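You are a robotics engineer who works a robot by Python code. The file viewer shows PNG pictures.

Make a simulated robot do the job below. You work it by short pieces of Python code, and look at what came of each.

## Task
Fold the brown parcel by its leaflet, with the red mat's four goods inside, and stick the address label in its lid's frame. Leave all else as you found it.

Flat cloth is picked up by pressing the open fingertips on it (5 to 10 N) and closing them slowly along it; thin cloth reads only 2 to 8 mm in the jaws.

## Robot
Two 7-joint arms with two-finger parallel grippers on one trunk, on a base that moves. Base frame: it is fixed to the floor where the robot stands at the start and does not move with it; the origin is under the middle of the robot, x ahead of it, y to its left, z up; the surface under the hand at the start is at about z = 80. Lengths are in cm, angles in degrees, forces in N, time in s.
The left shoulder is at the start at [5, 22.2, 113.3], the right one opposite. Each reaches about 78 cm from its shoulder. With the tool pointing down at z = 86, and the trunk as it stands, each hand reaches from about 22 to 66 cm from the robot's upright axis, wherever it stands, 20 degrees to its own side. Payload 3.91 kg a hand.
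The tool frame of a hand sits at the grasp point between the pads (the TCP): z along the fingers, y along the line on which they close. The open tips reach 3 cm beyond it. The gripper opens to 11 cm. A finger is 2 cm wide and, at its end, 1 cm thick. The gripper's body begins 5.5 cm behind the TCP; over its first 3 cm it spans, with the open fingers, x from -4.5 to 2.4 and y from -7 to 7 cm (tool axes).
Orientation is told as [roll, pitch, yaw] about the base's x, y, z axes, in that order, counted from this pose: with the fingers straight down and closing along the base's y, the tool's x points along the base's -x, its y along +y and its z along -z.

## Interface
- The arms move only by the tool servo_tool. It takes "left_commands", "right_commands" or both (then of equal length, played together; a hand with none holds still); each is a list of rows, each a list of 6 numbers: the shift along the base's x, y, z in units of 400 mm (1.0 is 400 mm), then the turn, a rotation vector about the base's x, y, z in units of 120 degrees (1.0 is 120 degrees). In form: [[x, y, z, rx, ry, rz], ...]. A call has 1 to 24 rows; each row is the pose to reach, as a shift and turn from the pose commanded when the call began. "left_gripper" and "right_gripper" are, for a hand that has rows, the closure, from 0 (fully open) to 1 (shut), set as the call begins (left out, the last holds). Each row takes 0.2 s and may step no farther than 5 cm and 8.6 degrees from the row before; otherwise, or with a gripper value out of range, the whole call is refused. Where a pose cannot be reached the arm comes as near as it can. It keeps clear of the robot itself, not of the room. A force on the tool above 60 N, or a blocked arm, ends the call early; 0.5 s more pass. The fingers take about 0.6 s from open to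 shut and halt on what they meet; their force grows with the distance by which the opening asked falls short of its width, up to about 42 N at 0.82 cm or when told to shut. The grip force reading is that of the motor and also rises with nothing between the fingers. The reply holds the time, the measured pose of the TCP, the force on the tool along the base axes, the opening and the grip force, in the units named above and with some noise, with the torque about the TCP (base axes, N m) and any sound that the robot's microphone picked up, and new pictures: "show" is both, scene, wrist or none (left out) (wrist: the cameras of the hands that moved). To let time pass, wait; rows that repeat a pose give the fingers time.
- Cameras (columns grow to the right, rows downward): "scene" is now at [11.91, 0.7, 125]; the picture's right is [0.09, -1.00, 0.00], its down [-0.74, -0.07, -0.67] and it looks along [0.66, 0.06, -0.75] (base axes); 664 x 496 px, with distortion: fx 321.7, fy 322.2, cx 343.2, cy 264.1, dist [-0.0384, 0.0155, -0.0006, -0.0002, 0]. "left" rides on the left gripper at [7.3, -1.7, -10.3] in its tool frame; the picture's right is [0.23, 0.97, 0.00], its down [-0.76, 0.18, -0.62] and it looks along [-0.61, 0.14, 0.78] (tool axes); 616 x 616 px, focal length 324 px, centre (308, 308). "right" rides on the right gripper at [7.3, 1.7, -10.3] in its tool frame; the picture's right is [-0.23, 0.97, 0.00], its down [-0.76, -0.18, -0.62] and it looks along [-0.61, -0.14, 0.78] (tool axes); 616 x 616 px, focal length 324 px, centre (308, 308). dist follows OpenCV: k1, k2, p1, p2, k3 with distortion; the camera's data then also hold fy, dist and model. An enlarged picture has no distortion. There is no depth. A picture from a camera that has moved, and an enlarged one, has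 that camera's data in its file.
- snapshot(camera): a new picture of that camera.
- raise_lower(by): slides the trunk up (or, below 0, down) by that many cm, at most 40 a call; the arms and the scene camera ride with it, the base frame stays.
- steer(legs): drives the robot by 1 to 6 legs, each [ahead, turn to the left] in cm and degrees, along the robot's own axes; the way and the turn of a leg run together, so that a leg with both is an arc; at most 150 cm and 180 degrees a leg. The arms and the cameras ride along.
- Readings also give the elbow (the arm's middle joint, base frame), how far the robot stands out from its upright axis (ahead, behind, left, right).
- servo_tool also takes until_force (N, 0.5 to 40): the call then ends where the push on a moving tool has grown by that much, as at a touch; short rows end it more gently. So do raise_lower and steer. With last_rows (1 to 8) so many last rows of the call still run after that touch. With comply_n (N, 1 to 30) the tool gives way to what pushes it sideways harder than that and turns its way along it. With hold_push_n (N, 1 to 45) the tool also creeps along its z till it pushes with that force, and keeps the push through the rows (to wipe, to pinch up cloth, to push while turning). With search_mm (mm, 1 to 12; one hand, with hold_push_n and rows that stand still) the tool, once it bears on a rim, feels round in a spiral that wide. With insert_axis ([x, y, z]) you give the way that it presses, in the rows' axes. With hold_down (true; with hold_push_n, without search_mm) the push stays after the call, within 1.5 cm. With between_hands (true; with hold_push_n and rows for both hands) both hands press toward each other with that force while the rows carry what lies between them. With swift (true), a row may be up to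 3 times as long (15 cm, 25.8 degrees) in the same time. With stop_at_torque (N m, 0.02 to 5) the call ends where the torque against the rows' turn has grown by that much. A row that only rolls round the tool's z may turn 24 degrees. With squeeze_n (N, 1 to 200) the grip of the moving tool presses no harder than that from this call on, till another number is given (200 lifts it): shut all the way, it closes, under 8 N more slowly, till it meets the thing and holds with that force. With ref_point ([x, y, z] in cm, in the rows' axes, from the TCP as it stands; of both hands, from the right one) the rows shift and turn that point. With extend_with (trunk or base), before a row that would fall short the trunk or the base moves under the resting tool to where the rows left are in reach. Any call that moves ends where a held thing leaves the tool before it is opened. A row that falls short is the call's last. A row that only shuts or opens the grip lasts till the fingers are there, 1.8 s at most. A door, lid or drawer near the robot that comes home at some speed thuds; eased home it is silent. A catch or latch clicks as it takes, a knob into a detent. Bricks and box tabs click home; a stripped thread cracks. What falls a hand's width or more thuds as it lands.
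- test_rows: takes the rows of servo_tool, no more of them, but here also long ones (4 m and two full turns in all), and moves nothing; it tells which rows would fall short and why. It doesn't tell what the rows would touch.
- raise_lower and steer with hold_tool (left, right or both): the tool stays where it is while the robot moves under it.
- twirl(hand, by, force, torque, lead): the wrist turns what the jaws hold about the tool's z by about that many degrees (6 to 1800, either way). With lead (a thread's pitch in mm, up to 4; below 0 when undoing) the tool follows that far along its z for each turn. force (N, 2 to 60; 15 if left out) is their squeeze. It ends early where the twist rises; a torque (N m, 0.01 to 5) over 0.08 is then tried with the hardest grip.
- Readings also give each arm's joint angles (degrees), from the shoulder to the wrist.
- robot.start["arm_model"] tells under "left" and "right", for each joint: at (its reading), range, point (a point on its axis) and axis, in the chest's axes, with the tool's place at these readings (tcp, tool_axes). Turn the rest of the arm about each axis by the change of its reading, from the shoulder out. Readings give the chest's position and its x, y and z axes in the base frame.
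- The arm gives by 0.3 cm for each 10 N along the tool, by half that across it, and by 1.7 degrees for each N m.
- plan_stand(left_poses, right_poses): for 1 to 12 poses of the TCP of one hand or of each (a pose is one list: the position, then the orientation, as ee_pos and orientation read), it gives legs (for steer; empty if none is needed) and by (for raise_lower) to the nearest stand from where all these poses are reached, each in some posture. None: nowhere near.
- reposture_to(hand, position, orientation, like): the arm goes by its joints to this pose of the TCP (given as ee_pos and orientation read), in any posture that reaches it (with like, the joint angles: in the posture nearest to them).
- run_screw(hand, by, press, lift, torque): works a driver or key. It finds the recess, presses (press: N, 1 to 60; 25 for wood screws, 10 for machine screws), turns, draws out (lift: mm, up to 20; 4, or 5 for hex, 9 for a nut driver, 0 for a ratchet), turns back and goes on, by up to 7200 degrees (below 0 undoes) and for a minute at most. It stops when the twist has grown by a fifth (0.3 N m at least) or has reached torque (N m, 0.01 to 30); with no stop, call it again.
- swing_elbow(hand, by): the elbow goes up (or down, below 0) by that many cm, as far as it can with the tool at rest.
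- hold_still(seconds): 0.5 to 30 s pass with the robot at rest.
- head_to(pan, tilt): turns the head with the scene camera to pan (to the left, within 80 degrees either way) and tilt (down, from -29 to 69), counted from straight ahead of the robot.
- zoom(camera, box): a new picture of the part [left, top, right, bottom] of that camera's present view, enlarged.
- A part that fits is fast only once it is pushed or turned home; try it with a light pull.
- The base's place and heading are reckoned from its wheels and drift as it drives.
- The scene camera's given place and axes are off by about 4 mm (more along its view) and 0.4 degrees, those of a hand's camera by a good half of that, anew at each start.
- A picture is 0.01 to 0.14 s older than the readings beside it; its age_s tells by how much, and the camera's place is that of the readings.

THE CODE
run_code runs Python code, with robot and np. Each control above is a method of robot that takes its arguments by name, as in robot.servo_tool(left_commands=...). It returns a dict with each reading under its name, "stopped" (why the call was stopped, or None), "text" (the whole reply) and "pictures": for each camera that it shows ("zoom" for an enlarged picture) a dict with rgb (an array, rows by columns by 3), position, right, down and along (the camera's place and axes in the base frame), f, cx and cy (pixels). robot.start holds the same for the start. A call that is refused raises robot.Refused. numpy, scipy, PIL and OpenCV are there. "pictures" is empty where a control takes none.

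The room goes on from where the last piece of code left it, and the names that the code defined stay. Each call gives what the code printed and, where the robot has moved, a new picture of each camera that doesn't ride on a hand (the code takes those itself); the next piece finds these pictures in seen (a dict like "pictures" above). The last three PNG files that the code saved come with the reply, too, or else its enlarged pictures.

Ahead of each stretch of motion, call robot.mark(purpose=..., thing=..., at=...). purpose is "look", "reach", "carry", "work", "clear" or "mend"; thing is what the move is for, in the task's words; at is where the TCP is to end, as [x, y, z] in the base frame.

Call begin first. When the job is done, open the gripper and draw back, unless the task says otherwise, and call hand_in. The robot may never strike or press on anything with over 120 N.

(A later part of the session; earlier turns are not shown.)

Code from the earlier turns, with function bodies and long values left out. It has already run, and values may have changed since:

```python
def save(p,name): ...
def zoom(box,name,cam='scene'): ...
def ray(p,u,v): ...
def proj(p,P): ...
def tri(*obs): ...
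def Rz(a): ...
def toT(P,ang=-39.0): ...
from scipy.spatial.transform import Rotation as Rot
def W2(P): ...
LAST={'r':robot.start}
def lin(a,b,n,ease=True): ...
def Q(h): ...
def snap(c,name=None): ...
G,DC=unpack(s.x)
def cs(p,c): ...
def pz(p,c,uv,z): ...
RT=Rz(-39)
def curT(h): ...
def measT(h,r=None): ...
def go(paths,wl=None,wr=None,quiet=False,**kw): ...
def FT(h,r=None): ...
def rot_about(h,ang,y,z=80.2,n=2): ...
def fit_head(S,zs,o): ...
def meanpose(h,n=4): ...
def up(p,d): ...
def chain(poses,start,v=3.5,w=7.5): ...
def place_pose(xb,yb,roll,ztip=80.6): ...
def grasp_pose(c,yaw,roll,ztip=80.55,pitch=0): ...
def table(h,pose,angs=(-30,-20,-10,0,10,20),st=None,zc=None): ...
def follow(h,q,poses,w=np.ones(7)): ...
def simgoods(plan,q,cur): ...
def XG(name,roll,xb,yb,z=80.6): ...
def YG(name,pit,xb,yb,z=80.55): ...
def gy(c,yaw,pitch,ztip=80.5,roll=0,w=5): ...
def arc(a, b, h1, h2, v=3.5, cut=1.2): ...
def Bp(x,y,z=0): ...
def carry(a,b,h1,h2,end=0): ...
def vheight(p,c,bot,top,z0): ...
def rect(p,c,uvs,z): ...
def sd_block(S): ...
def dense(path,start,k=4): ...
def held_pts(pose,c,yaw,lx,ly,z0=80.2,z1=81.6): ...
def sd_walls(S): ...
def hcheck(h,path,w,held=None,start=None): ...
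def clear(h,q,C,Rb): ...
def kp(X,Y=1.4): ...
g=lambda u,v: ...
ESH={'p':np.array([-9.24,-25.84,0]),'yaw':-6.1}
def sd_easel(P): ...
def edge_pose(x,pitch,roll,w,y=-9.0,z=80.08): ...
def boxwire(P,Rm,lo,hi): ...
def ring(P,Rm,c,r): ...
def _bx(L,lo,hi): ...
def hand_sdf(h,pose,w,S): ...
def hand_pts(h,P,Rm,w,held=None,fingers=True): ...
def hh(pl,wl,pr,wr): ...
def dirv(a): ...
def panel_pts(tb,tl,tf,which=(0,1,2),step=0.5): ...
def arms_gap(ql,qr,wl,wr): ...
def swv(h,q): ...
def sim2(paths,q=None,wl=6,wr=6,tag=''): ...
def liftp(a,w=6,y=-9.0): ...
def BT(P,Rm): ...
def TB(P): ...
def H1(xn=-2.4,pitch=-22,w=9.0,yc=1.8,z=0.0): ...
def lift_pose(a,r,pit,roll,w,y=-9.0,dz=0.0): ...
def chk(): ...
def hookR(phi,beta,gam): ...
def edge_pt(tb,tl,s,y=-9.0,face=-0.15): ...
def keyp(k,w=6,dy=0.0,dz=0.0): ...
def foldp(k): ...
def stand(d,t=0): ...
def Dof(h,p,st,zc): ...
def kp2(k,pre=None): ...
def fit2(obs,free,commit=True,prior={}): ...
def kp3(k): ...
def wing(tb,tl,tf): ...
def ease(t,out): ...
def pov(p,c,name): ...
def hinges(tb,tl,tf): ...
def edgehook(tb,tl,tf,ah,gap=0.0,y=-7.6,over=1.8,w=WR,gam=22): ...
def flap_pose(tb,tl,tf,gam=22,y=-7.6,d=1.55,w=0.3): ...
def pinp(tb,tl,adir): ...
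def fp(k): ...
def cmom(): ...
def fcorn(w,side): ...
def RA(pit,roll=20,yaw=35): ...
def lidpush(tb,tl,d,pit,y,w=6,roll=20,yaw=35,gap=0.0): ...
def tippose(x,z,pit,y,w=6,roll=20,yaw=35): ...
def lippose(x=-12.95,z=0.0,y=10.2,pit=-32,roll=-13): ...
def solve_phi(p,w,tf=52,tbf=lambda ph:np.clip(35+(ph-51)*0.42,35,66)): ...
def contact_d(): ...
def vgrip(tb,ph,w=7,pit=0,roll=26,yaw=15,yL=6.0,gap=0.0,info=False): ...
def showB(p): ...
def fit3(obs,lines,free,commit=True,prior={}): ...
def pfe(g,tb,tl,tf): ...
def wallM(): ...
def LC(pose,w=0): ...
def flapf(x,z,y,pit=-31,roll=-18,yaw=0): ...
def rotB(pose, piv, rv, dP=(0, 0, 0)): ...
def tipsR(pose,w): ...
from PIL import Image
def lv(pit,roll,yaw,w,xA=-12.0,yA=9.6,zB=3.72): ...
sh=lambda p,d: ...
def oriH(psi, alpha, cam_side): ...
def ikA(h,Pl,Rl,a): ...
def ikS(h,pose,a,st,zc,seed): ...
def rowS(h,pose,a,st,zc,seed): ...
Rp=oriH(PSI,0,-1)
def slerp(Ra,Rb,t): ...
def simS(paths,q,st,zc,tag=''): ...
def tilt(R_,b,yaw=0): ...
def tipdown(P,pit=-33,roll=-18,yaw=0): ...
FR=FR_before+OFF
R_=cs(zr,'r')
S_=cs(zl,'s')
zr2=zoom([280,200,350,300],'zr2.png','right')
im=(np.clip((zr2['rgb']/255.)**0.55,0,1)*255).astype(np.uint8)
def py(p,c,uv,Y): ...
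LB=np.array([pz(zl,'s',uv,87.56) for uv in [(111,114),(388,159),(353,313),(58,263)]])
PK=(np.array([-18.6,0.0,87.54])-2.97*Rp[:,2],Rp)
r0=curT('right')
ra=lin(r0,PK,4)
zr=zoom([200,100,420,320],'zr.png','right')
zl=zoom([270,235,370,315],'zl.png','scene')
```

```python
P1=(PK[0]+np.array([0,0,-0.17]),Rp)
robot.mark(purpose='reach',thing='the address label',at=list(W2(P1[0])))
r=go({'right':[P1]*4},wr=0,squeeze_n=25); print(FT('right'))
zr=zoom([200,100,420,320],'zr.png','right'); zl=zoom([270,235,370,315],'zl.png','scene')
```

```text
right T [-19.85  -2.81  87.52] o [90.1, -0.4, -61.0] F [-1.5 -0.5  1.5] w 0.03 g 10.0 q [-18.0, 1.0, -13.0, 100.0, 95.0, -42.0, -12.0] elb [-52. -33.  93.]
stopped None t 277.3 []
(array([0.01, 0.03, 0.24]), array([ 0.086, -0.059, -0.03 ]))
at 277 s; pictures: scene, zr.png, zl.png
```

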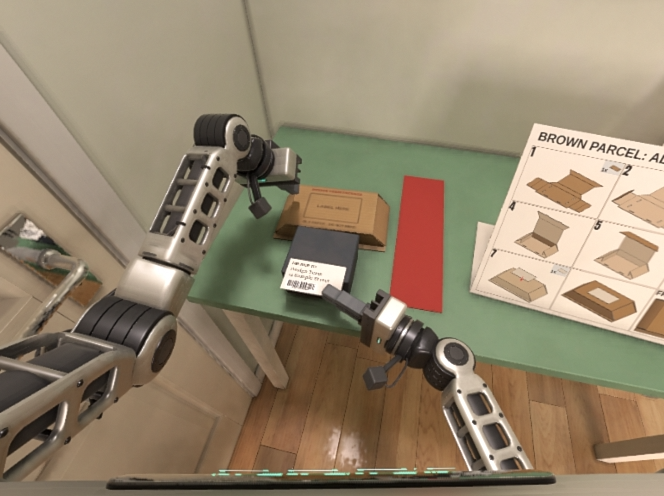

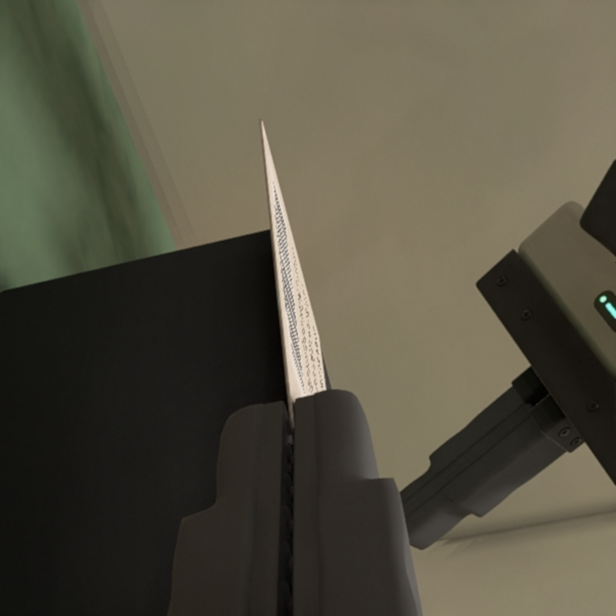

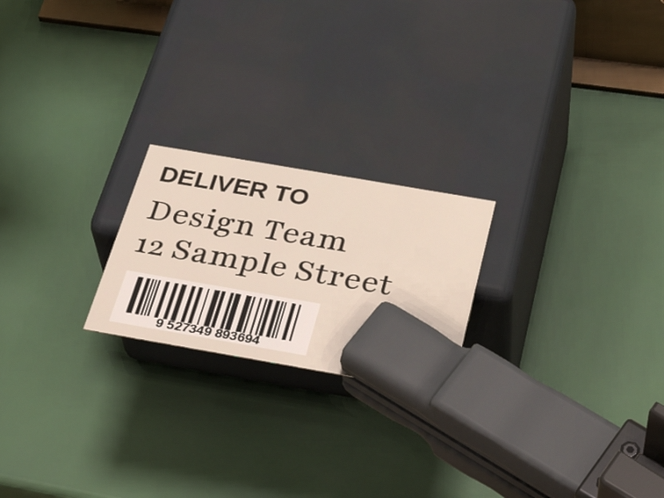

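```python
r0=curT('right'); U1=(r0[0]+np.array([-0.4,0,0.8]),Rp); U2=(r0[0]+np.array([-0.5,0,2.6]),Rp)
robot.mark(purpose='carry',thing='the address label',at=list(W2(U2[0])))
r=go({'right':lin(r0,U1,2,ease=False)+lin(U1,U2,3,ease=False)},until_force=12); print(FT('right'))
zr=zoom([200,100,420,320],'zr.png','right'); zl=zoom([265,235,365,315],'zl.png','scene')
```

```text
right T [-20.09  -2.68  87.72] o [89.4, -0.1, -61.0] F [0.2 0.2 0.5] w 0.04 g 11.3 q [-18.0, 2.0, -14.0, 101.0, 94.0, -41.0, -10.0] elb [-52. -33.  93.]
stopped stopped in row 3 (right hand): the force on the tool changed by as much as was asked; the commanded pose now lies on the row's line, as far along as the tool got t 278.5 ["stopped in row 3 (right hand): the force on the tool changed by as much as was asked; the commanded pose now lies on the row's line, as far along as the tool got"]
(array([0.23, 0.19, 0.5 ]), array([ 0.006, -0.008,  0.03 ]))
at 278 s; pictures: scene, zr.png, zl.png
```

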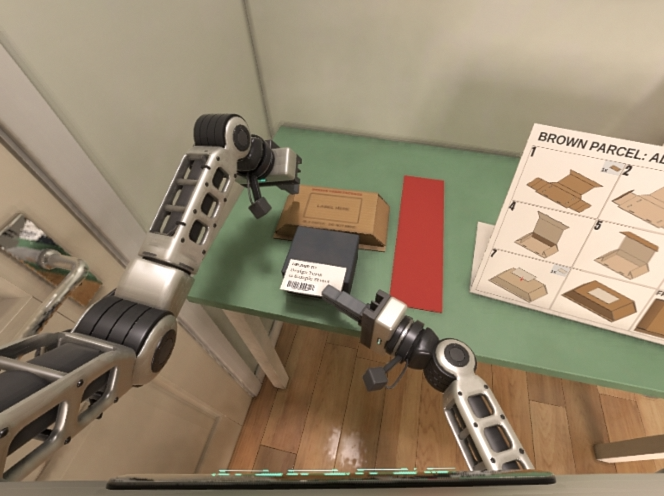

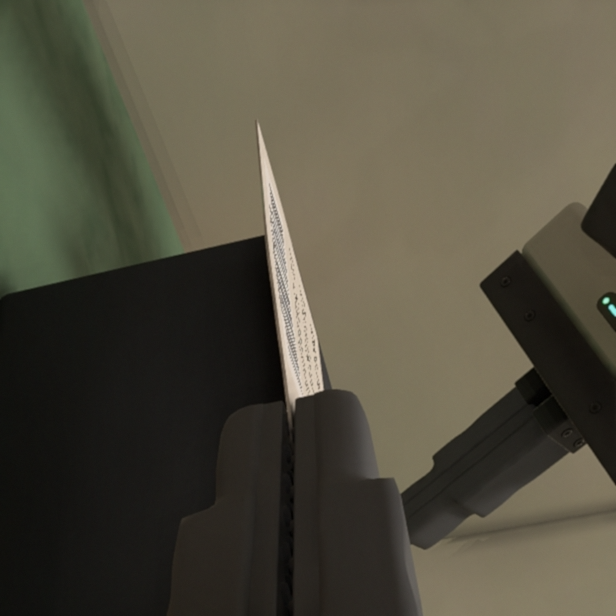

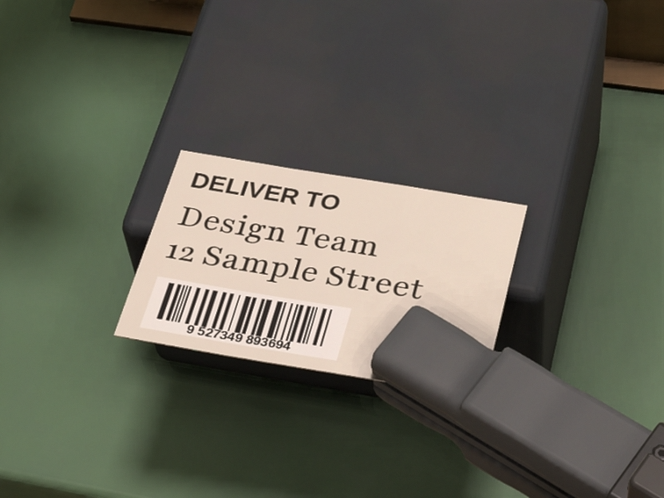

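```python
print(LAST['r']['text'])
R_=cs(zr,'r'); S_=cs(zl,'s')
X,e=tri((S_,114,335),(R_,257,120)); print('FL',toT(X).round(2),e)
print(np.array([pz(zl,'s',uv,87.65) for uv in [(181,150),(527,205),(114,335)]]).round(2))
print('block',np.array([pz(zl,'s',uv,87.1) for uv in [(123,228),(545,297)]]).round(2))
z1=zoom([300,235,365,305],'z1.png','scene'); z2=zoom([255,130,345,260],'z2.png','right')
```

```text
t: 278.5
left_ee_pos: [78.39, -11.11, 91.09]
left_orientation: [-17.2, -28.8, -30.2]
left_wrist_force: [-0.6, -0.3, -0.1]
left_moment: [0.04, 0.0, -0.04]
left_gripper_width: 0.0
left_grasp_force: 31.4
left_joint angles: [37.3, 3.8, -17.5, 73.6, 25.5, -77.1, 8.4]
left_elbow: [52.73, 16.58, 99.69]
right_ee_pos: [52.7, -9.44, 87.72]
right_orientation: [89.4, -0.1, -61.0]
right_wrist_force: [0.3, 0.0, 0.5]
right_moment: [0.0, -0.01, 0.03]
right_gripper_width: 0.04
right_grasp_force: 11.3
right_joint angles: [-18.0, 1.6, -13.9, 101.1, 94.1, -41.3, -9.7]
right_elbow: [8.41, -13.01, 93.37]
right joints allow a turn about the tool's z of: [220.0, 0.0]
trunk travel left (down, up): [-46.4, 1.9]
robot x, y, heading: [20.24, 6.48, -26.2]
stands out: [62.1, 29.3, 29.4, 29.3]
chest position: [20.41, 6.31, 122.15]
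chest axes: [[0.8986, -0.4387, 0.0001], [0.4387, 0.8986, 0.0], [0.0, 0.0001, 1.0]]
head pan, tilt: [-0.1, 55.0]
stopped in row 3 (right hand): the force on the tool changed by as much as was asked; the commanded pose now lies on the row's line, as far along as the tool got
FL [-20.07   7.4   87.48] [0.03, 0.03]
[[-14.     7.46  87.65]
 [-13.7   -2.4   87.65]
 [-20.14   7.33  87.65]]
block [[-16.53   8.4   87.1 ]
 [-16.17  -3.44  87.1 ]]
at 278 s; pictures: z1.png, z2.png
```

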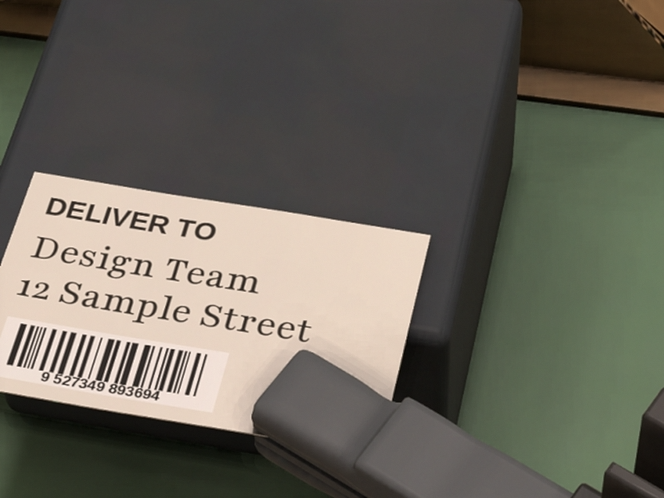

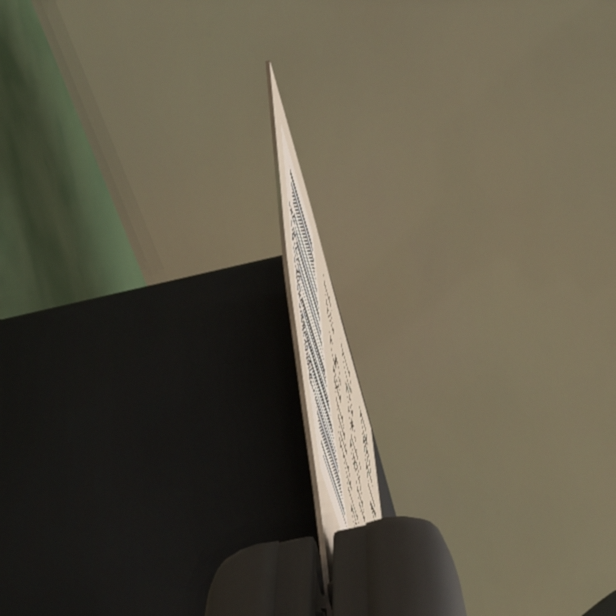

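```python
r0=curT('right'); print(r0[0]); U2=(np.array([-20.2,-2.7,90.3]),Rp)
robot.mark(purpose='carry',thing='the address label',at=list(W2(U2[0])))
r=go({'right':lin(r0,U2,4,ease=False)},until_force=10); print(FT('right'))
zr=zoom([200,100,420,320],'zr.png','right'); zl=zoom([260,225,360,305],'zl.png','scene')
```

```text
[-20.09024846  -2.68058141  87.72      ]
right T [-20.19  -2.79  90.15] o [90.4, 0.0, -61.2] F [ 0.4 -0.8 -0.1] w 0.04 g 10.7 q [-19.0, 3.0, -15.0, 106.0, 92.0, -40.0, -5.0] elb [-53. -34.  93.]
stopped None t 279.9 []
(array([ 0.41, -0.83, -0.1 ]), array([-0.041,  0.018,  0.   ]))
at 280 s; pictures: scene, zr.png, zl.png
```

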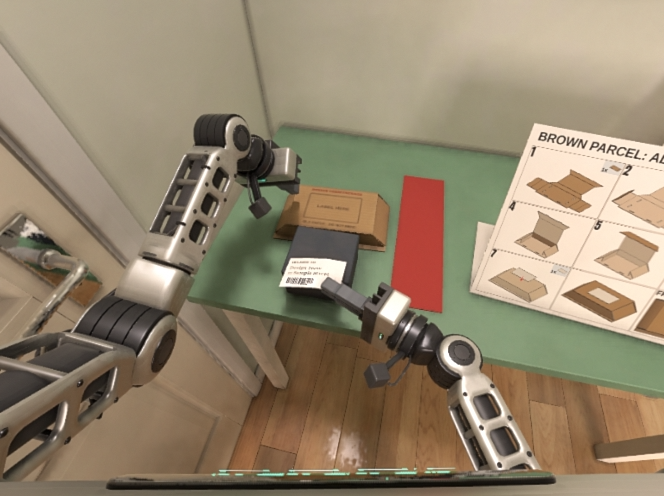

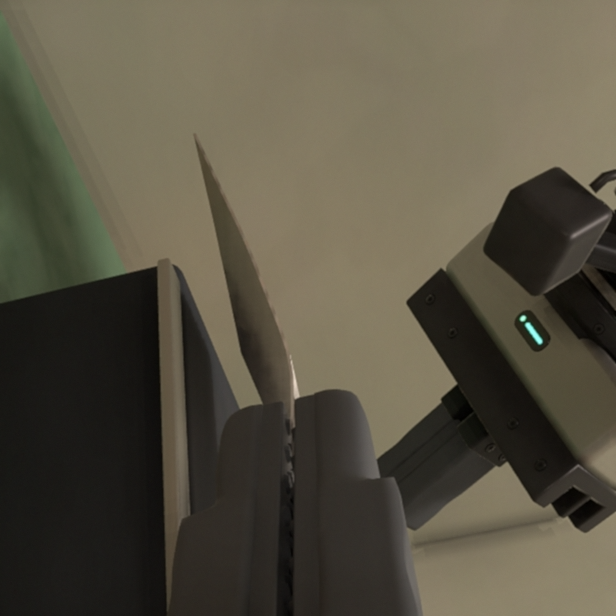

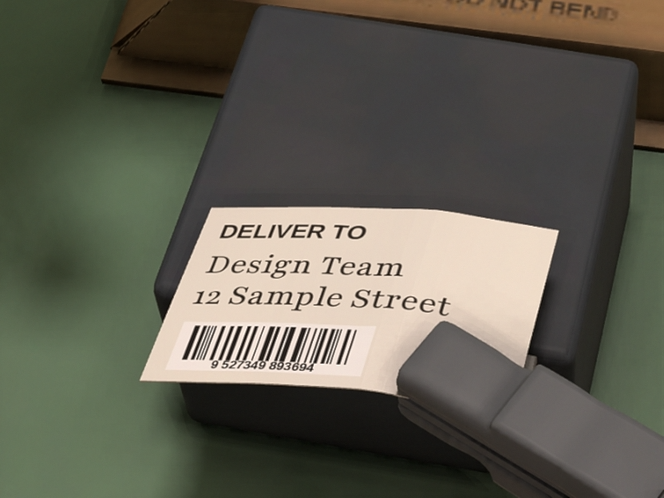

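```python
R_=cs(zr,'r'); S_=cs(zl,'s'); P,Rm=measT('right'); HL={}
for nm,a_,b_ in (('FL',(140,381),(195,134)),('BL',(211,208),(242,352))):
    X,e=tri((S_,*a_),(R_,*b_)); HL[nm]=toT(X); print(nm,toT(X).round(2),e)
for nm,uv in (('BH',(433,210)),('BR',(558,230)),('FH',(385,391)),('Redge',(527,362))):
    HL[nm]=pz(zl,'s',uv,P[2]+0.03); print(nm,HL[nm].round(2))
print({k:(v-P).round(2).tolist() for k,v in HL.items()})
zf=zoom([292,180,374,235],'zf.png','scene'); z3=zoom([275,248,352,296],'z3.png','scene'); pl=snap('left','l.png')
```

```text
FL [-20.36   7.17  88.9 ] [0.01, 0.01]
BL [-14.23   7.32  88.23] [0.02, 0.02]
BH [-14.33   0.87  90.18]
BR [-14.24  -2.5   90.18]
FH [-20.     0.66  90.18]
Redge [-18.4   -2.61  90.18]
{'FL': [-0.16, 9.96, -1.25], 'BL': [5.96, 10.11, -1.92], 'BH': [5.87, 3.66, 0.03], 'BR': [5.96, 0.29, 0.03], 'FH': [0.2, 3.45, 0.03], 'Redge': [1.8, 0.18, 0.03]}
at 280 s; pictures: zf.png, z3.png, l.png
```

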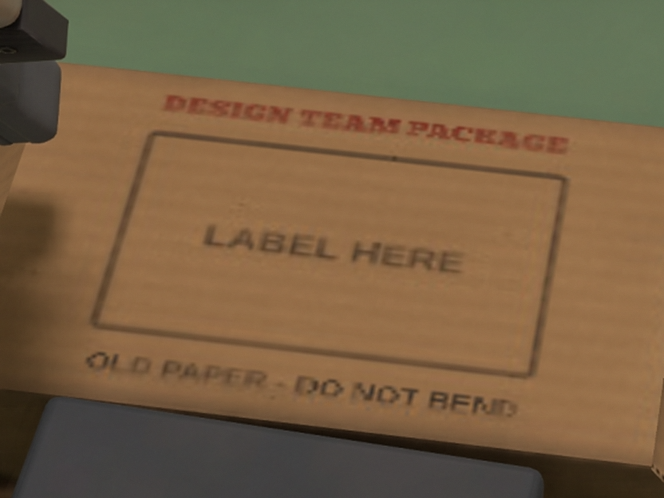

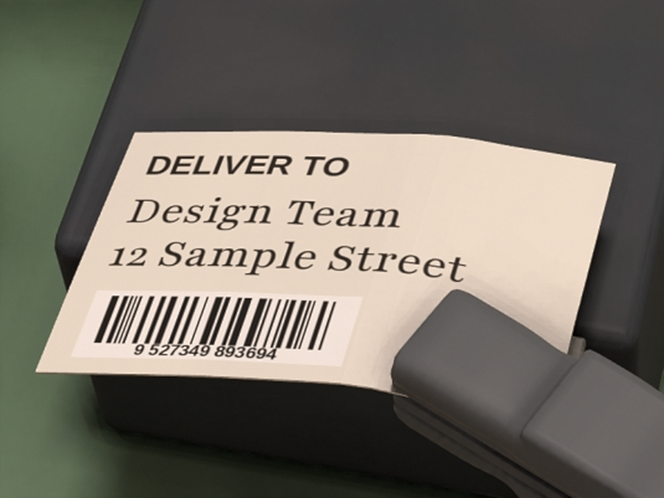

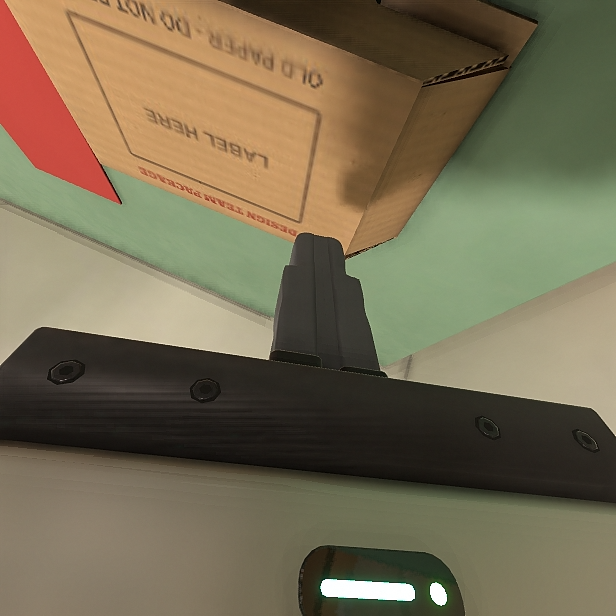

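```python
zfl=zoom([50,0,340,240],'zfl.png','left'); print(zfl['rgb'].shape)
S_,L_=cs(zf,'s'),cs(zfl,'l')
print(proj(L_,W2(FR)).round(0),proj(S_,W2(FR)).round(0))
```

```text
(616, 616, 3)
[[535. 472.]
 [177. 326.]
 [ 45.  29.]
 [576. 246.]] [[152. 131.]
 [567. 177.]
 [534. 375.]
 [ 94. 323.]]
at 280 s; pictures: zfl.png
```

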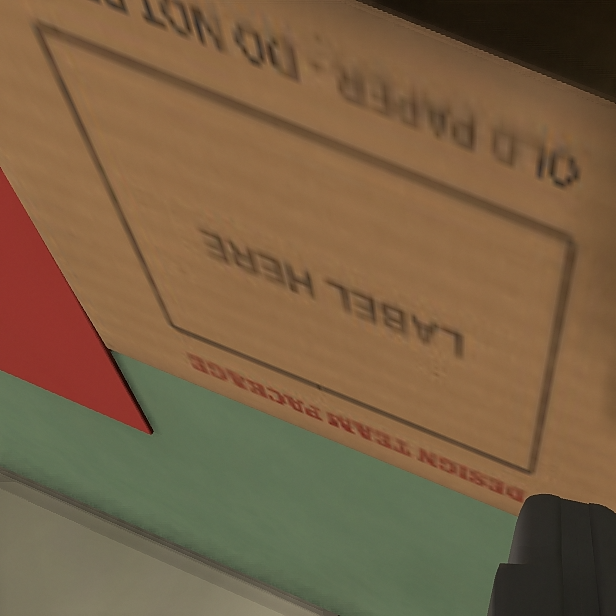

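```python
FRn=[]
for a_,b_ in (((151,132),(533,472)),((567,178),(174,326)),((532,377),(38,25)),((94,325),(573,242))):
    X,e=tri((S_,*a_),(L_,*b_)); FRn.append(toT(X)); print(toT(X).round(2),e)
FR=np.array(FRn); FC=FR.mean(0); v=(FR[0]-FR[1]+FR[3]-FR[2]); FY=np.degrees(np.arctan2(-v[0],v[1])); print(FC.round(2),FY)
ZL=84.06
# closed parcel as points
pp=[]
for x in np.linspace(-11.9,0.3,25):
    for y in np.linspace(-12.02,12.02,81): pp.append([x,y,min(3.72,3.72*(12.1-abs(y))/3.05)])
for y in np.linspace(-12.02,12.02,81): pp.append([-12.95,y,0])
G['yaw']=FY; c_=FC[:2]-(Rz(FY)@[-5.82,0.05,0])[:2]; G['x0'],G['y0']=c_
PARC=np.array(pp)@Rz(G['yaw']).T+[G['x0'],G['y0'],G['z']]
LY=1.9   # label yaw at Rp
HM=np.array([3.27,0.355,0])+Rz(LY)@[0,3.33,0]     # middle of the hinge nearest the hand, from the TCP, at Rp
def layp(beta,h,reach,gam=0,dx=0.0):
    R_=Rz(FY)@Rot.from_euler('yx',[-gam,-beta],degrees=True).as_matrix()@Rz(-LY)
    Ph=np.r_[FC[:2],ZL]+Rz(FY)@[dx,4.99-reach,h]
    return (Ph-R_@HM,R_@Rp)
for beta in (20,24,28):
  for h in (1.3,1.6):
    p=layp(beta,h,6.4,3)
    print(beta,h,p[0].round(2),[round(hand_sdf('right',p,w,PARC).min(),2) for w in (0.04,1.0)],'body',round(hand_sdf('right',p,1,PARC[PARC[:,2]<83.9]).min(),2),end=' ')
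    S,rr_=hand_pts('right',*p,1); print('block %.1f table %.1f'%((sd_block(S)-rr_).min(),(S[:,2]-rr_).min()-80.15))
r0=curT('right')
HOV=layp(24,5.5,6.4,5)
ra=chain([(np.array([-17,-2.6,92.6]),tilt(Rp,3)),(np.array([-8,-2.0,94.0]),tilt(Rp,12,0.6)),(HOV[0]+np.array([-1.0,0,1.6]),HOV[1]),HOV],r0,v=2.6)
q,m,gap=sim2({'right':ra},wl=0,wr=0); print(HOV[0])
held=np.array([[-0.16,9.96,-1.25],[5.96,10.11,-1.92],[2.9,10,-1.6],[6,0.3,-0.55],[6,3.7,-0.55],[6,7,-1.1],[0,6.7,-0.5]])@Rp
hcheck('right',ra,0,held=held); print('label-parcel',min(np.linalg.norm((held@Rm.T+P)[:,None]-PARC[None],axis=-1).min() for P,Rm in ra))
sim2({'right':chain([layp(24,1.5,6.4,3)],HOV)},q=q,wl=0,wr=0)
```

```text
[ 6.5   9.98 84.14] [0.01, 0.01]
[ 7.2  -1.42 84.2 ] [0.03, 0.03]
[-7.000e-02 -1.890e+00  8.423e+01] [0.03, 0.03]
[-0.66  9.45 84.08] [0.02, 0.02]
[ 3.24  4.03 84.16] 3.237352706160235
20 1.3 [ 0.25 -0.98 86.42] [np.float64(0.34), np.float64(-0.03)] body 0.46 block 2.2 table 1.7
20 1.6 [ 0.25 -0.98 86.72] [np.float64(0.62), np.float64(0.2)] body 0.64 block 2.3 table 2.0
24 1.3 [ 0.24 -0.9  86.66] [np.float64(0.4), np.float64(0.03)] body 1.01 block 2.2 table 2.4
24 1.6 [ 0.24 -0.9  86.96] [np.float64(0.69), np.float64(0.27)] body 1.17 block 2.3 table 2.7
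28 1.3 [ 0.24 -0.8  86.89] [np.float64(0.45), np.float64(0.1)] body 1.52 block 2.3 table 3.1
28 1.6 [ 0.24 -0.8  87.19] [np.float64(0.74), np.float64(0.36)] body 1.69 block 2.5 table 3.4
 {} gap 6.2  {'right': (8, 0)} {'r': ([23, 9, -21, 78, 68, -45, 18], 'sw18')}
[ 0.25215958 -0.94161349 90.753494  ]
right hand: block 1.3 walls 3.4
label-parcel 1.4285032118515704
 {'rblock': 2.2, 'rtable': 2.2} gap 8.3  {'right': (8, 16)} {'r': ([23, 7, -20, 71, 72, -42, 11], 'sw16')}
at 280 s; pictures: none, as the robot has not moved
```

```python
ZL=84.1; HOV=layp(24,6.0,6.2,5)
ra=chain([(np.array([-17.5,-2.9,93.0]),tilt(Rp,3)),(np.array([-8,-2.4,94.8]),tilt(Rp,12,0.6)),(HOV[0]+np.array([-1.2,-0.2,2.0]),HOV[1])],r0,v=2.6)
ra+=lin(ra[-1],HOV,2,ease=False)
q,m,gap=sim2({'right':ra},wl=0,wr=0); b,_=hcheck('right',ra,0,held=held); assert b>1.2 and m['reasel']>2
robot.mark(purpose='carry',thing='the address label',at=list(W2(HOV[0])))
r=go({'right':ra}); print(swv('right',Q('right')))
zf=zoom([287,165,387,240],'zf.png','scene'); pl=snap('left','l.png'); zr=zoom([140,80,400,340],'zr.png','right')
```

```text
{} gap 5.9  {'right': (8, 0)} {'r': ([23, 9, -21, 79, 67, -45, 20], 'sw18')}
right hand: block 1.4 walls 3.7
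right T [ 0.25 -0.77 91.41] o [70.5, -13.8, -56.3] F [-0.4  0.7 -0.6] w 0.04 g 10.9 q [22.0, 7.0, -18.0, 78.0, 68.0, -46.0, 17.0] elb [-32. -31.  96.]
stopped None t 282.6 []
15.169036960260925
at 283 s; pictures: scene, zf.png, l.png, zr.png
```

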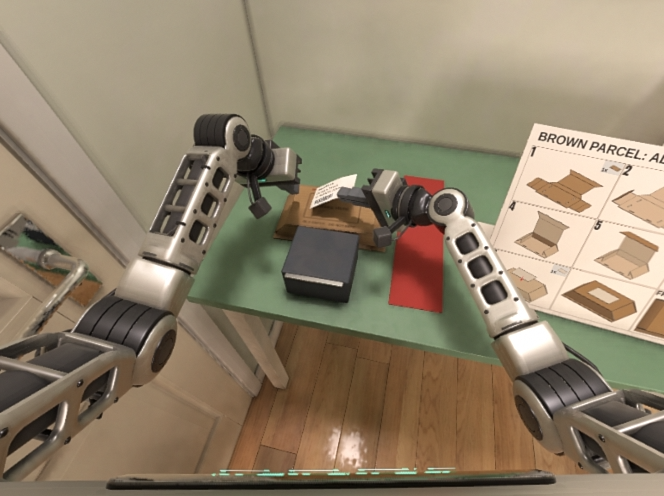

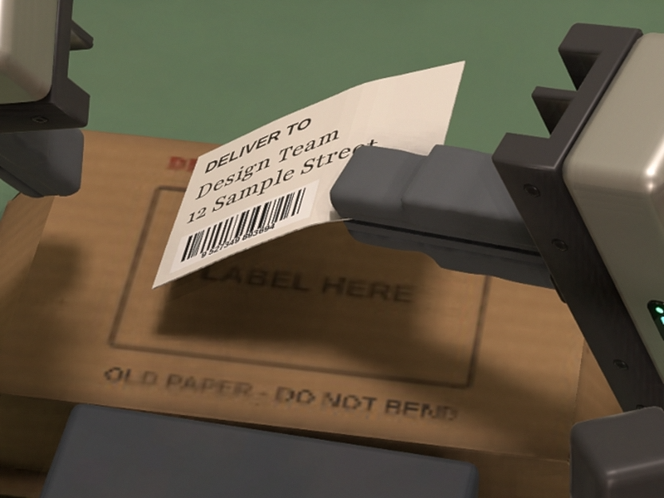

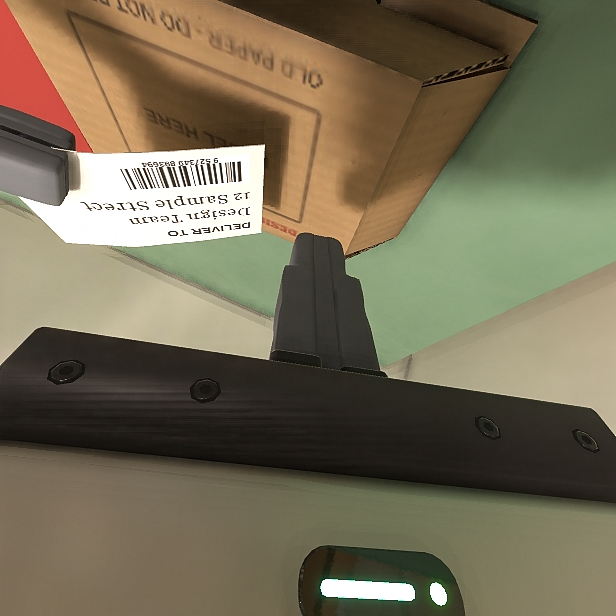

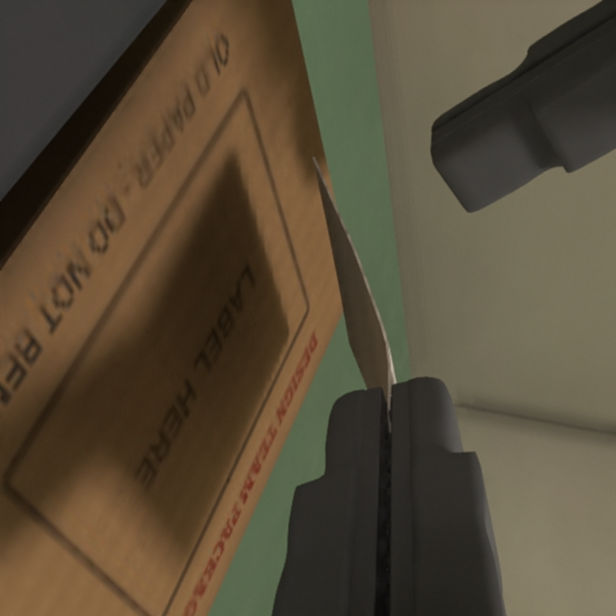

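```python
zfl=zoom([10,0,340,280],'zfl.png','left'); S_,L_,R_=cs(zf,'s'),cs(pl,'l'),cs(zr,'r')
def TF(P): return (np.asarray(P)-np.r_[FC[:2],ZL])@Rz(FY)
C={}
for nm,o in (('FL',[(S_,152,288),(L_,264.5,145),(R_,313,157)]),('BL',[(S_,198,157),(L_,261.5,233),(R_,352,350)]),('BH',[(S_,362,84),(L_,140,246)]),('BR',[(S_,465,61),(L_,68,243)])):
    X,e=tri(*o); C[nm]=TF(toT(X)); print(nm,C[nm].round(2),e)
for nm,o in (('fFL',[(S_,112,345),(L_,319.5,114),(R_,246,91)]),('fBL',[(S_,156,187),(L_,301,222),(R_,310,314)]),('fFR',[(S_,468,387),(L_,68,12),(R_,6,484)])):
    X,e=tri(*o); print(nm,TF(toT(X)).round(2),e)
P,Rm=measT('right'); Rr=Rm@Rp.T
print('model BH',TF(P+Rr@(np.array([6.35,0.44,0])+Rz(LY)@[0,3.33,0])).round(2),'BR',TF(P+Rr@[6.35,0.44,0]).round(2),'cmd-meas',(curT('right')[0]-P).round(2))
```

```text
FL [-3.19  4.2   2.32] [0.04, 0.03, 0.01]
BL [3.1  4.05 2.17] [0.16, 0.02, 0.14]
BH [ 2.91 -1.26  5.92] [0.06, 0.06]
BR [ 2.81 -4.39  7.32] [0.08, 0.08]
fFL [-3.65  5.61  0.09] [0.06, 0.03, 0.04]
fBL [ 3.77  5.75 -0.03] [0.14, 0.05, 0.17]
fFR [-3.66 -5.7   0.17] [0.05, 0.02, 0.03]
model BH [ 3.08 -1.13  6.46] BR [ 3.08 -4.19  7.77] cmd-meas [-0.01  0.03 -0.12]
at 283 s; pictures: zfl.png
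```

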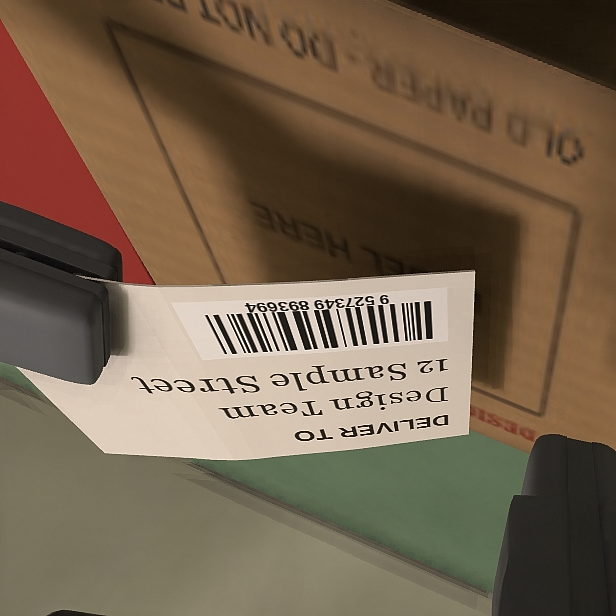

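```python
def lay2(h,reach,gam=5,beta=24):
    p=layp(beta,h,reach,gam,dx=0.1); c=np.r_[FC[:2],ZL]; Ry=Rz(1.2); return (c+Ry@(p[0]-c),Ry@p[1])
W1,W2_,W3,W4=lay2(4.6,5.3),lay2(3.85,5.33),lay2(2.75,5.95),lay2(1.7,6.3,gam=4)
ra=lin(curT('right'),W1,2,ease=False)+lin(W1,W2_,2,ease=False)+lin(W2_,W3,2,ease=False)+lin(W3,W4,3,ease=False)
q,m,gap=sim2({'right':ra},wl=0,wr=0); print([round(hand_sdf('right',W4,w,PARC).min(),2) for w in (0.04,1.0)],W4[0])
assert m['reasel']>2
robot.mark(purpose='carry',thing='the address label',at=list(W2(W4[0])))
r=go({'right':ra})
zf=zoom([287,175,377,240],'zf.png','scene'); zfl=zoom([10,0,340,280],'zfl.png','left'); zr=zoom([140,80,400,340],'zr.png','right')
```

```text
{'rblock': 2.5, 'rtable': 2.4} gap 7.1  {'right': (8, 15)} {'r': ([23, 6, -18, 69, 73, -45, 8], 'sw14')}
[np.float64(0.8), np.float64(0.37)] [ 0.44259609 -0.87294212 87.04562924]
right T [ 0.45 -1.01 86.99] o [69.7, -13.1, -55.1] F [ 0.1  0.6 -0.3] w 0.04 g 10.6 q [23.0, 6.0, -18.0, 69.0, 74.0, -45.0, 6.0] elb [-32. -30.  96.]
stopped None t 284.6 []
at 285 s; pictures: scene, zf.png, zfl.png, zr.png
```

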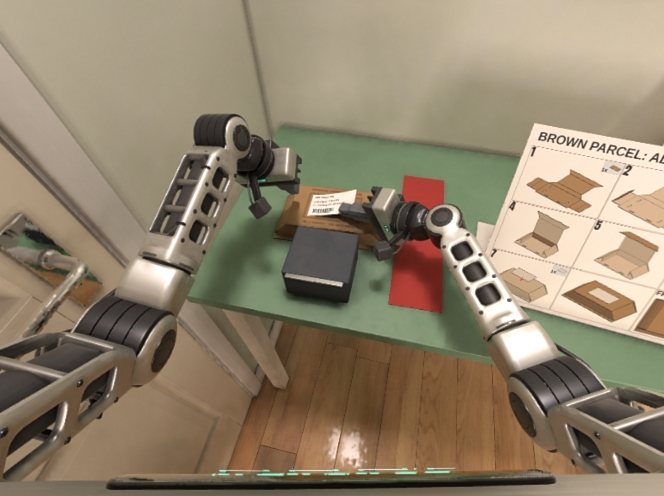

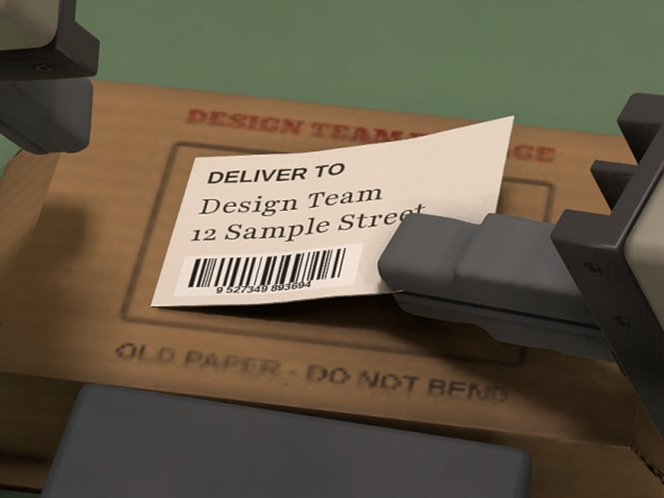

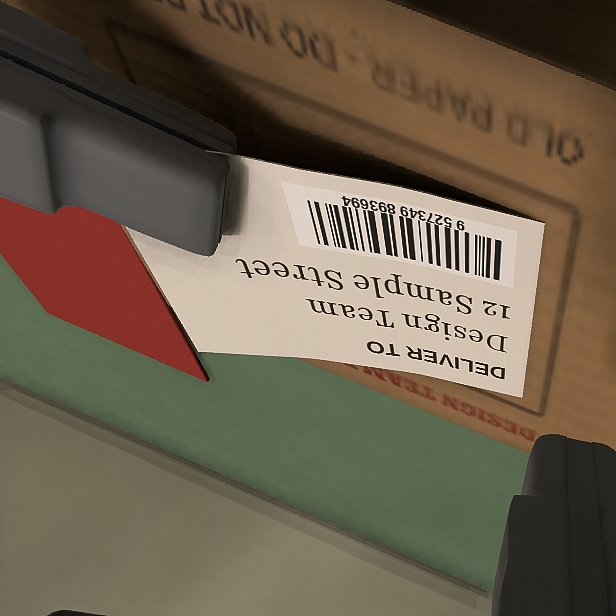

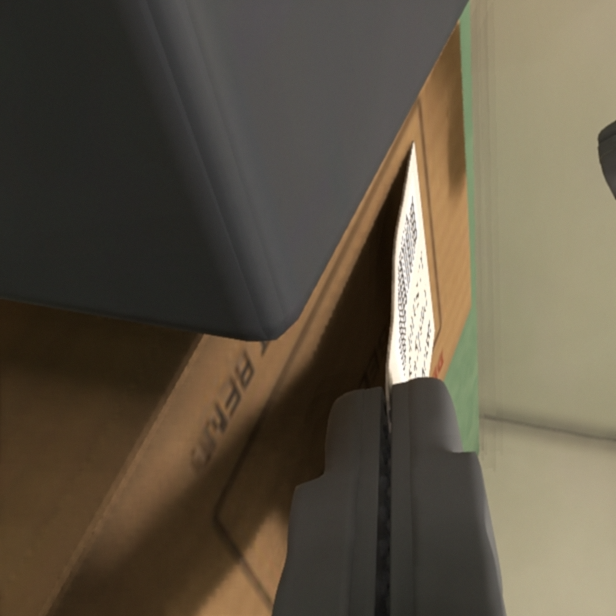

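```python
S_,L_,R_=cs(zf,'s'),cs(zfl,'l'),cs(zr,'r')
for nm,o in (('FL',[(S_,151,305),(L_,544,220),(R_,413,142)]),('BL',[(S_,194,157),(L_,523,397)]),('BR',[(S_,514,116),(L_,199,351)]),('fFL',[(S_,124,318),(L_,577,210)]),('fBL',[(S_,175,143),(L_,543,414)])):
    X,e=tri(*o); print(nm,TF(toT(X)).round(2),e)
def FP(x,y,z): return np.r_[FC[:2],ZL]+Rz(FY)@[x,y,z]
l0=curT('left')
for pit,roll,yaw in ((-30,-15,0),(-22,-8,0),(-25,-12,0),(-18,-10,0)):
    p=tipdown(FP(-0.3,3.7,0),pit,roll,yaw); p2=tipdown(FP(-0.3,-4,0),pit,roll,yaw)
    print(pit,roll,'hands gap %.1f'%hh(p,0,measT('right'),1.0),[TF(c).round(1).tolist() for c in (np.array([[a_,b_,2.97] for a_ in (-.96,.96) for b_ in (-.6,.6)])@p[1].T+p[0])])
    sim2({'left':chain([p,p2],l0,v=2)},wl=0,wr=0); hcheck('left',[p,p2],0)
```

```text
FL [-3.05  4.9   0.03] [0.06, 0.05, 0.04]
BL [2.94 5.02 0.18] [0.02, 0.02]
BR [ 3.01 -4.46  3.15] [0.06, 0.06]
fFL [-3.65  5.59  0.03] [0.0, 0.0]
fBL [3.56 5.74 0.05] [0.01, 0.01]
-30 -15 hands gap 3.8 [[1.3, 2.7, 1.2], [1.4, 3.9, 0.9], [-0.4, 2.5, 0.3], [-0.3, 3.7, 0.0]]
 {} gap -0.7  {'left': (8, 6)} {'l': ([38, -9, -25, 61, 15, -67, 17], 'sw9')}
left hand: block 3.4 walls 2.3
-22 -8 hands gap 3.6 [[1.4, 2.5, 0.9], [1.5, 3.7, 0.7], [-0.4, 2.5, 0.2], [-0.3, 3.7, 0.0]]
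 {} gap -1.2  {'left': (8, 7)} {'l': ([47, -12, -28, 50, 14, -73, 18], 'sw13')}
left hand: block 5.1 walls 2.3
-25 -12 hands gap 3.8 [[1.4, 2.6, 1.0], [1.4, 3.8, 0.8], [-0.4, 2.5, 0.2], [-0.3, 3.7, 0.0]]
 {} gap -0.7  {'left': (8, 7)} {'l': ([43, -10, -26, 55, 15, -71, 17], 'sw11')}
left hand: block 4.4 walls 2.3
-18 -10 hands gap 3.8 [[1.5, 2.5, 0.8], [1.5, 3.7, 0.6], [-0.4, 2.5, 0.2], [-0.3, 3.7, 0.0]]
 {} gap -0.8  {'left': (8, 8)} {'l': ([50, -13, -26, 43, 17, -74, 16], 'sw13')}
left hand: block 5.6 walls 2.3
at 285 s; pictures: none, as the robot has not moved
```

```python
LO=(-22,-8,0)
A_=tipdown(FP(-0.5,4.3,1.8),*LO); B_=tipdown(FP(-0.5,3.9,-0.5),*LO)
la=chain([tipdown(FP(-1.0,6.0,3.2),-25,-11,0),A_],l0,v=2)+lin(A_,B_,4,ease=False)
q,m,gap=sim2({'left':la},wl=0,wr=0); assert gap>2 and m['lhandle']>1
robot.mark(purpose='work',thing='press the address label onto the lid',at=list(W2(B_[0])))
r=go({'left':la+[B_]}); print(FT('left'),FT('right'))
zf=zoom([287,175,377,240],'zf.png','scene'); pl=snap('left','l.png'); zr=zoom([140,80,400,340],'zr.png','right')
```

```text
{} gap 3.8  {'left': (8, 15)} {'l': ([44, -3, -25, 56, 19, -75, 11], 'sw15')}
left T [ 2.39  7.89 87.31] o [-8.8, -22.1, -35.4] F [-3.6  1.2 10.1] w 0.0 g 31.0 q [44.0, -3.0, -24.0, 57.0, 18.0, -75.0, 11.0] elb [-33.  15. 102.]
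stopped None t 286.5 []
(array([-3.65,  1.17, 10.1 ]), array([0.056, 0.058, 0.03 ])) (array([ 0.81,  0.27, -0.7 ]), array([ 0.  ,  0.  , -0.07]))
at 287 s; pictures: scene, zf.png, l.png, zr.png
```

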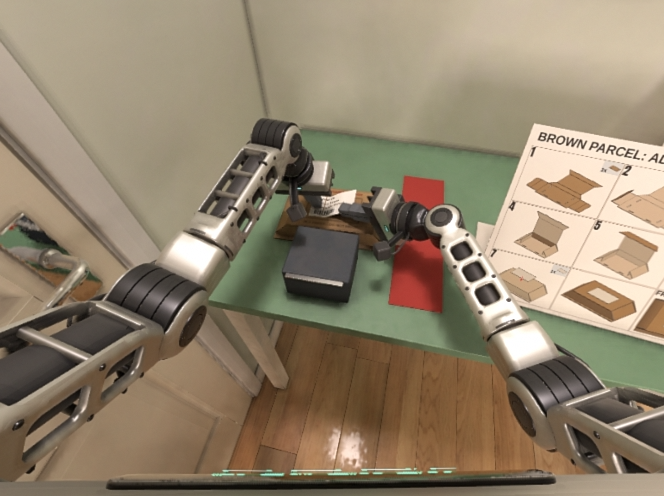

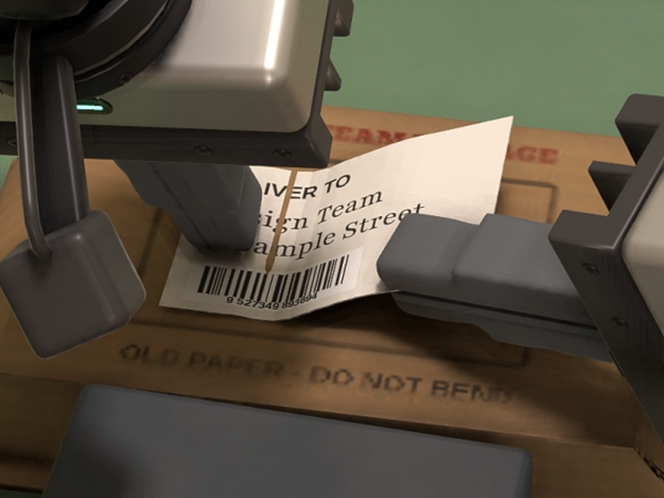

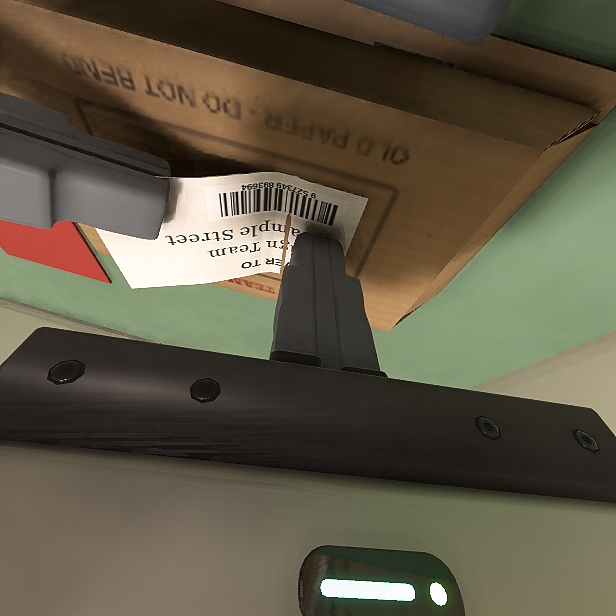

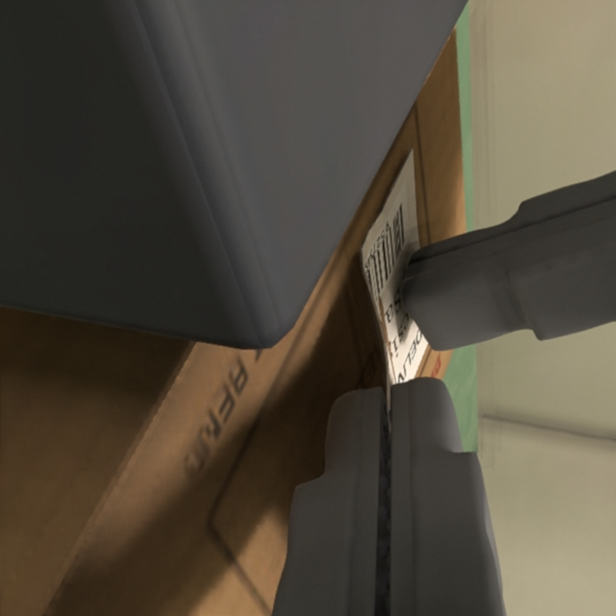

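```python
r0=curT('right'); zt=r0[1][:,2]
O1=(r0[0]-4.5*zt,r0[1]); O2=(r0[0]-5.5*zt+np.array([-1.5,0,3.0]),r0[1])
ra=[r0,r0]+lin(r0,O1,4,ease=False)+lin(O1,O2,2,ease=False)
q,m,gap=sim2({'right':ra},wl=0,wr=1.2); hcheck('right',ra,1.2); print(m['reasel'])
```

```text
{'reasel': 2.4, 'rblock': 2.5, 'rtable': 2.4} gap 3.6  {'right': (8, 15)} {'r': ([15, 14, -16, 91, 69, -51, 21], 'sw20')}
right hand: block 2.6 walls 1.2
2.437749092995629
at 287 s; pictures: none, as the robot has not moved
```

```python
O1=(r0[0]-3.7*zt+np.array([-0.9,0,0.1]),r0[1]); O2=(O1[0]+np.array([-2.5,-1.5,3.2]),r0[1])
ra=[r0,r0]+lin(r0,O1,4,ease=False)+lin(O1,O2,2,ease=False)
q,m,gap=sim2({'right':ra},wl=0,wr=1.2); b,_=hcheck('right',ra,1.2); assert b>1.2 and m['reasel']>2 and gap>2
robot.mark(purpose='clear',thing='the address label',at=list(W2(O2[0])))
r=go({'right':ra},wr=1.2,squeeze_n=200); print(FT('left'))
zf=zoom([287,175,377,240],'zf.png','scene'); pl=snap('left','l.png'); pr=snap('right','r.png')
```

```text
{'rblock': 2.5, 'rtable': 2.4} gap 3.6  {'right': (8, 15)} {'r': ([13, 14, -16, 93, 68, -50, 22], 'sw20')}
right hand: block 2.0 walls 1.2
right T [-4.17 -5.76 91.52] o [69.8, -13.3, -55.3] F [-0.2 -0.1  0.1] w 1.22 g 0.0 q [12.0, 14.0, -16.0, 93.0, 68.0, -50.0, 21.0] elb [-36. -36.  94.]
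stopped None t 288.9 []
(array([-3.14,  0.54,  9.9 ]), array([ 0.021,  0.069, -0.01 ]))
at 289 s; pictures: scene, zf.png, l.png, r.png
```

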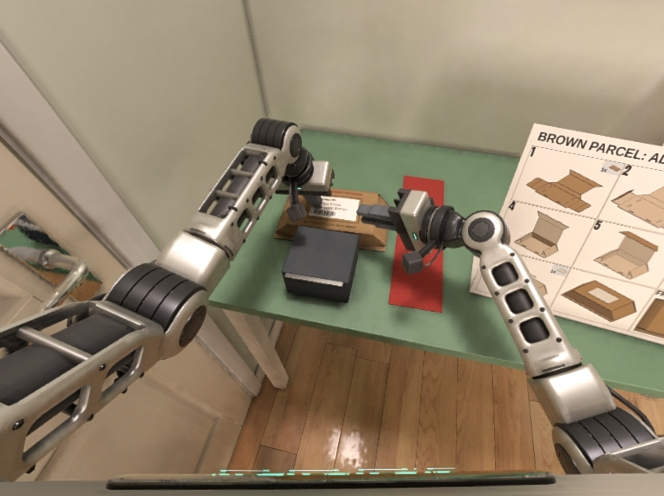

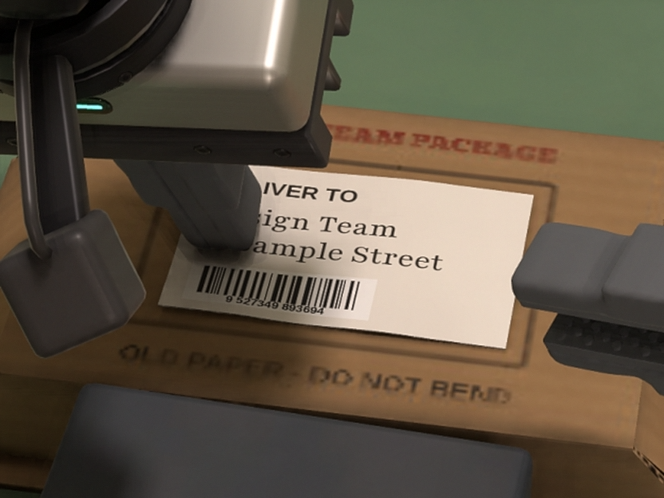

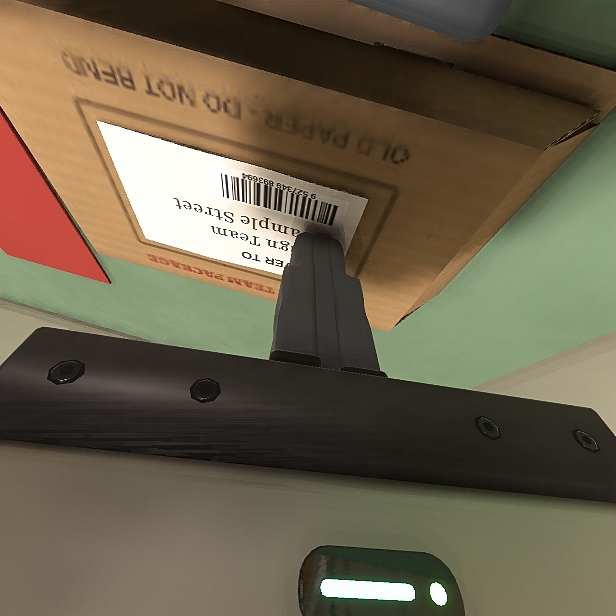

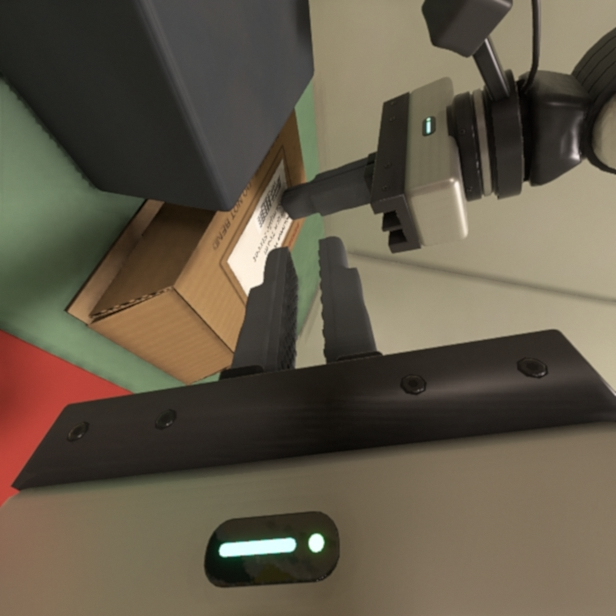

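```python
save(robot.start['pictures']['scene'],'t0.png'); print(robot.start['pictures'].keys())
print(ESH)
ze=zoom([440,100,664,360],'ze.png','scene')
```

```text
dict_keys(['scene', 'right', 'left'])
{'p': array([ -9.24, -25.84,   0.  ]), 'yaw': -6.1}
at 289 s; pictures: t0.png, ze.png
```

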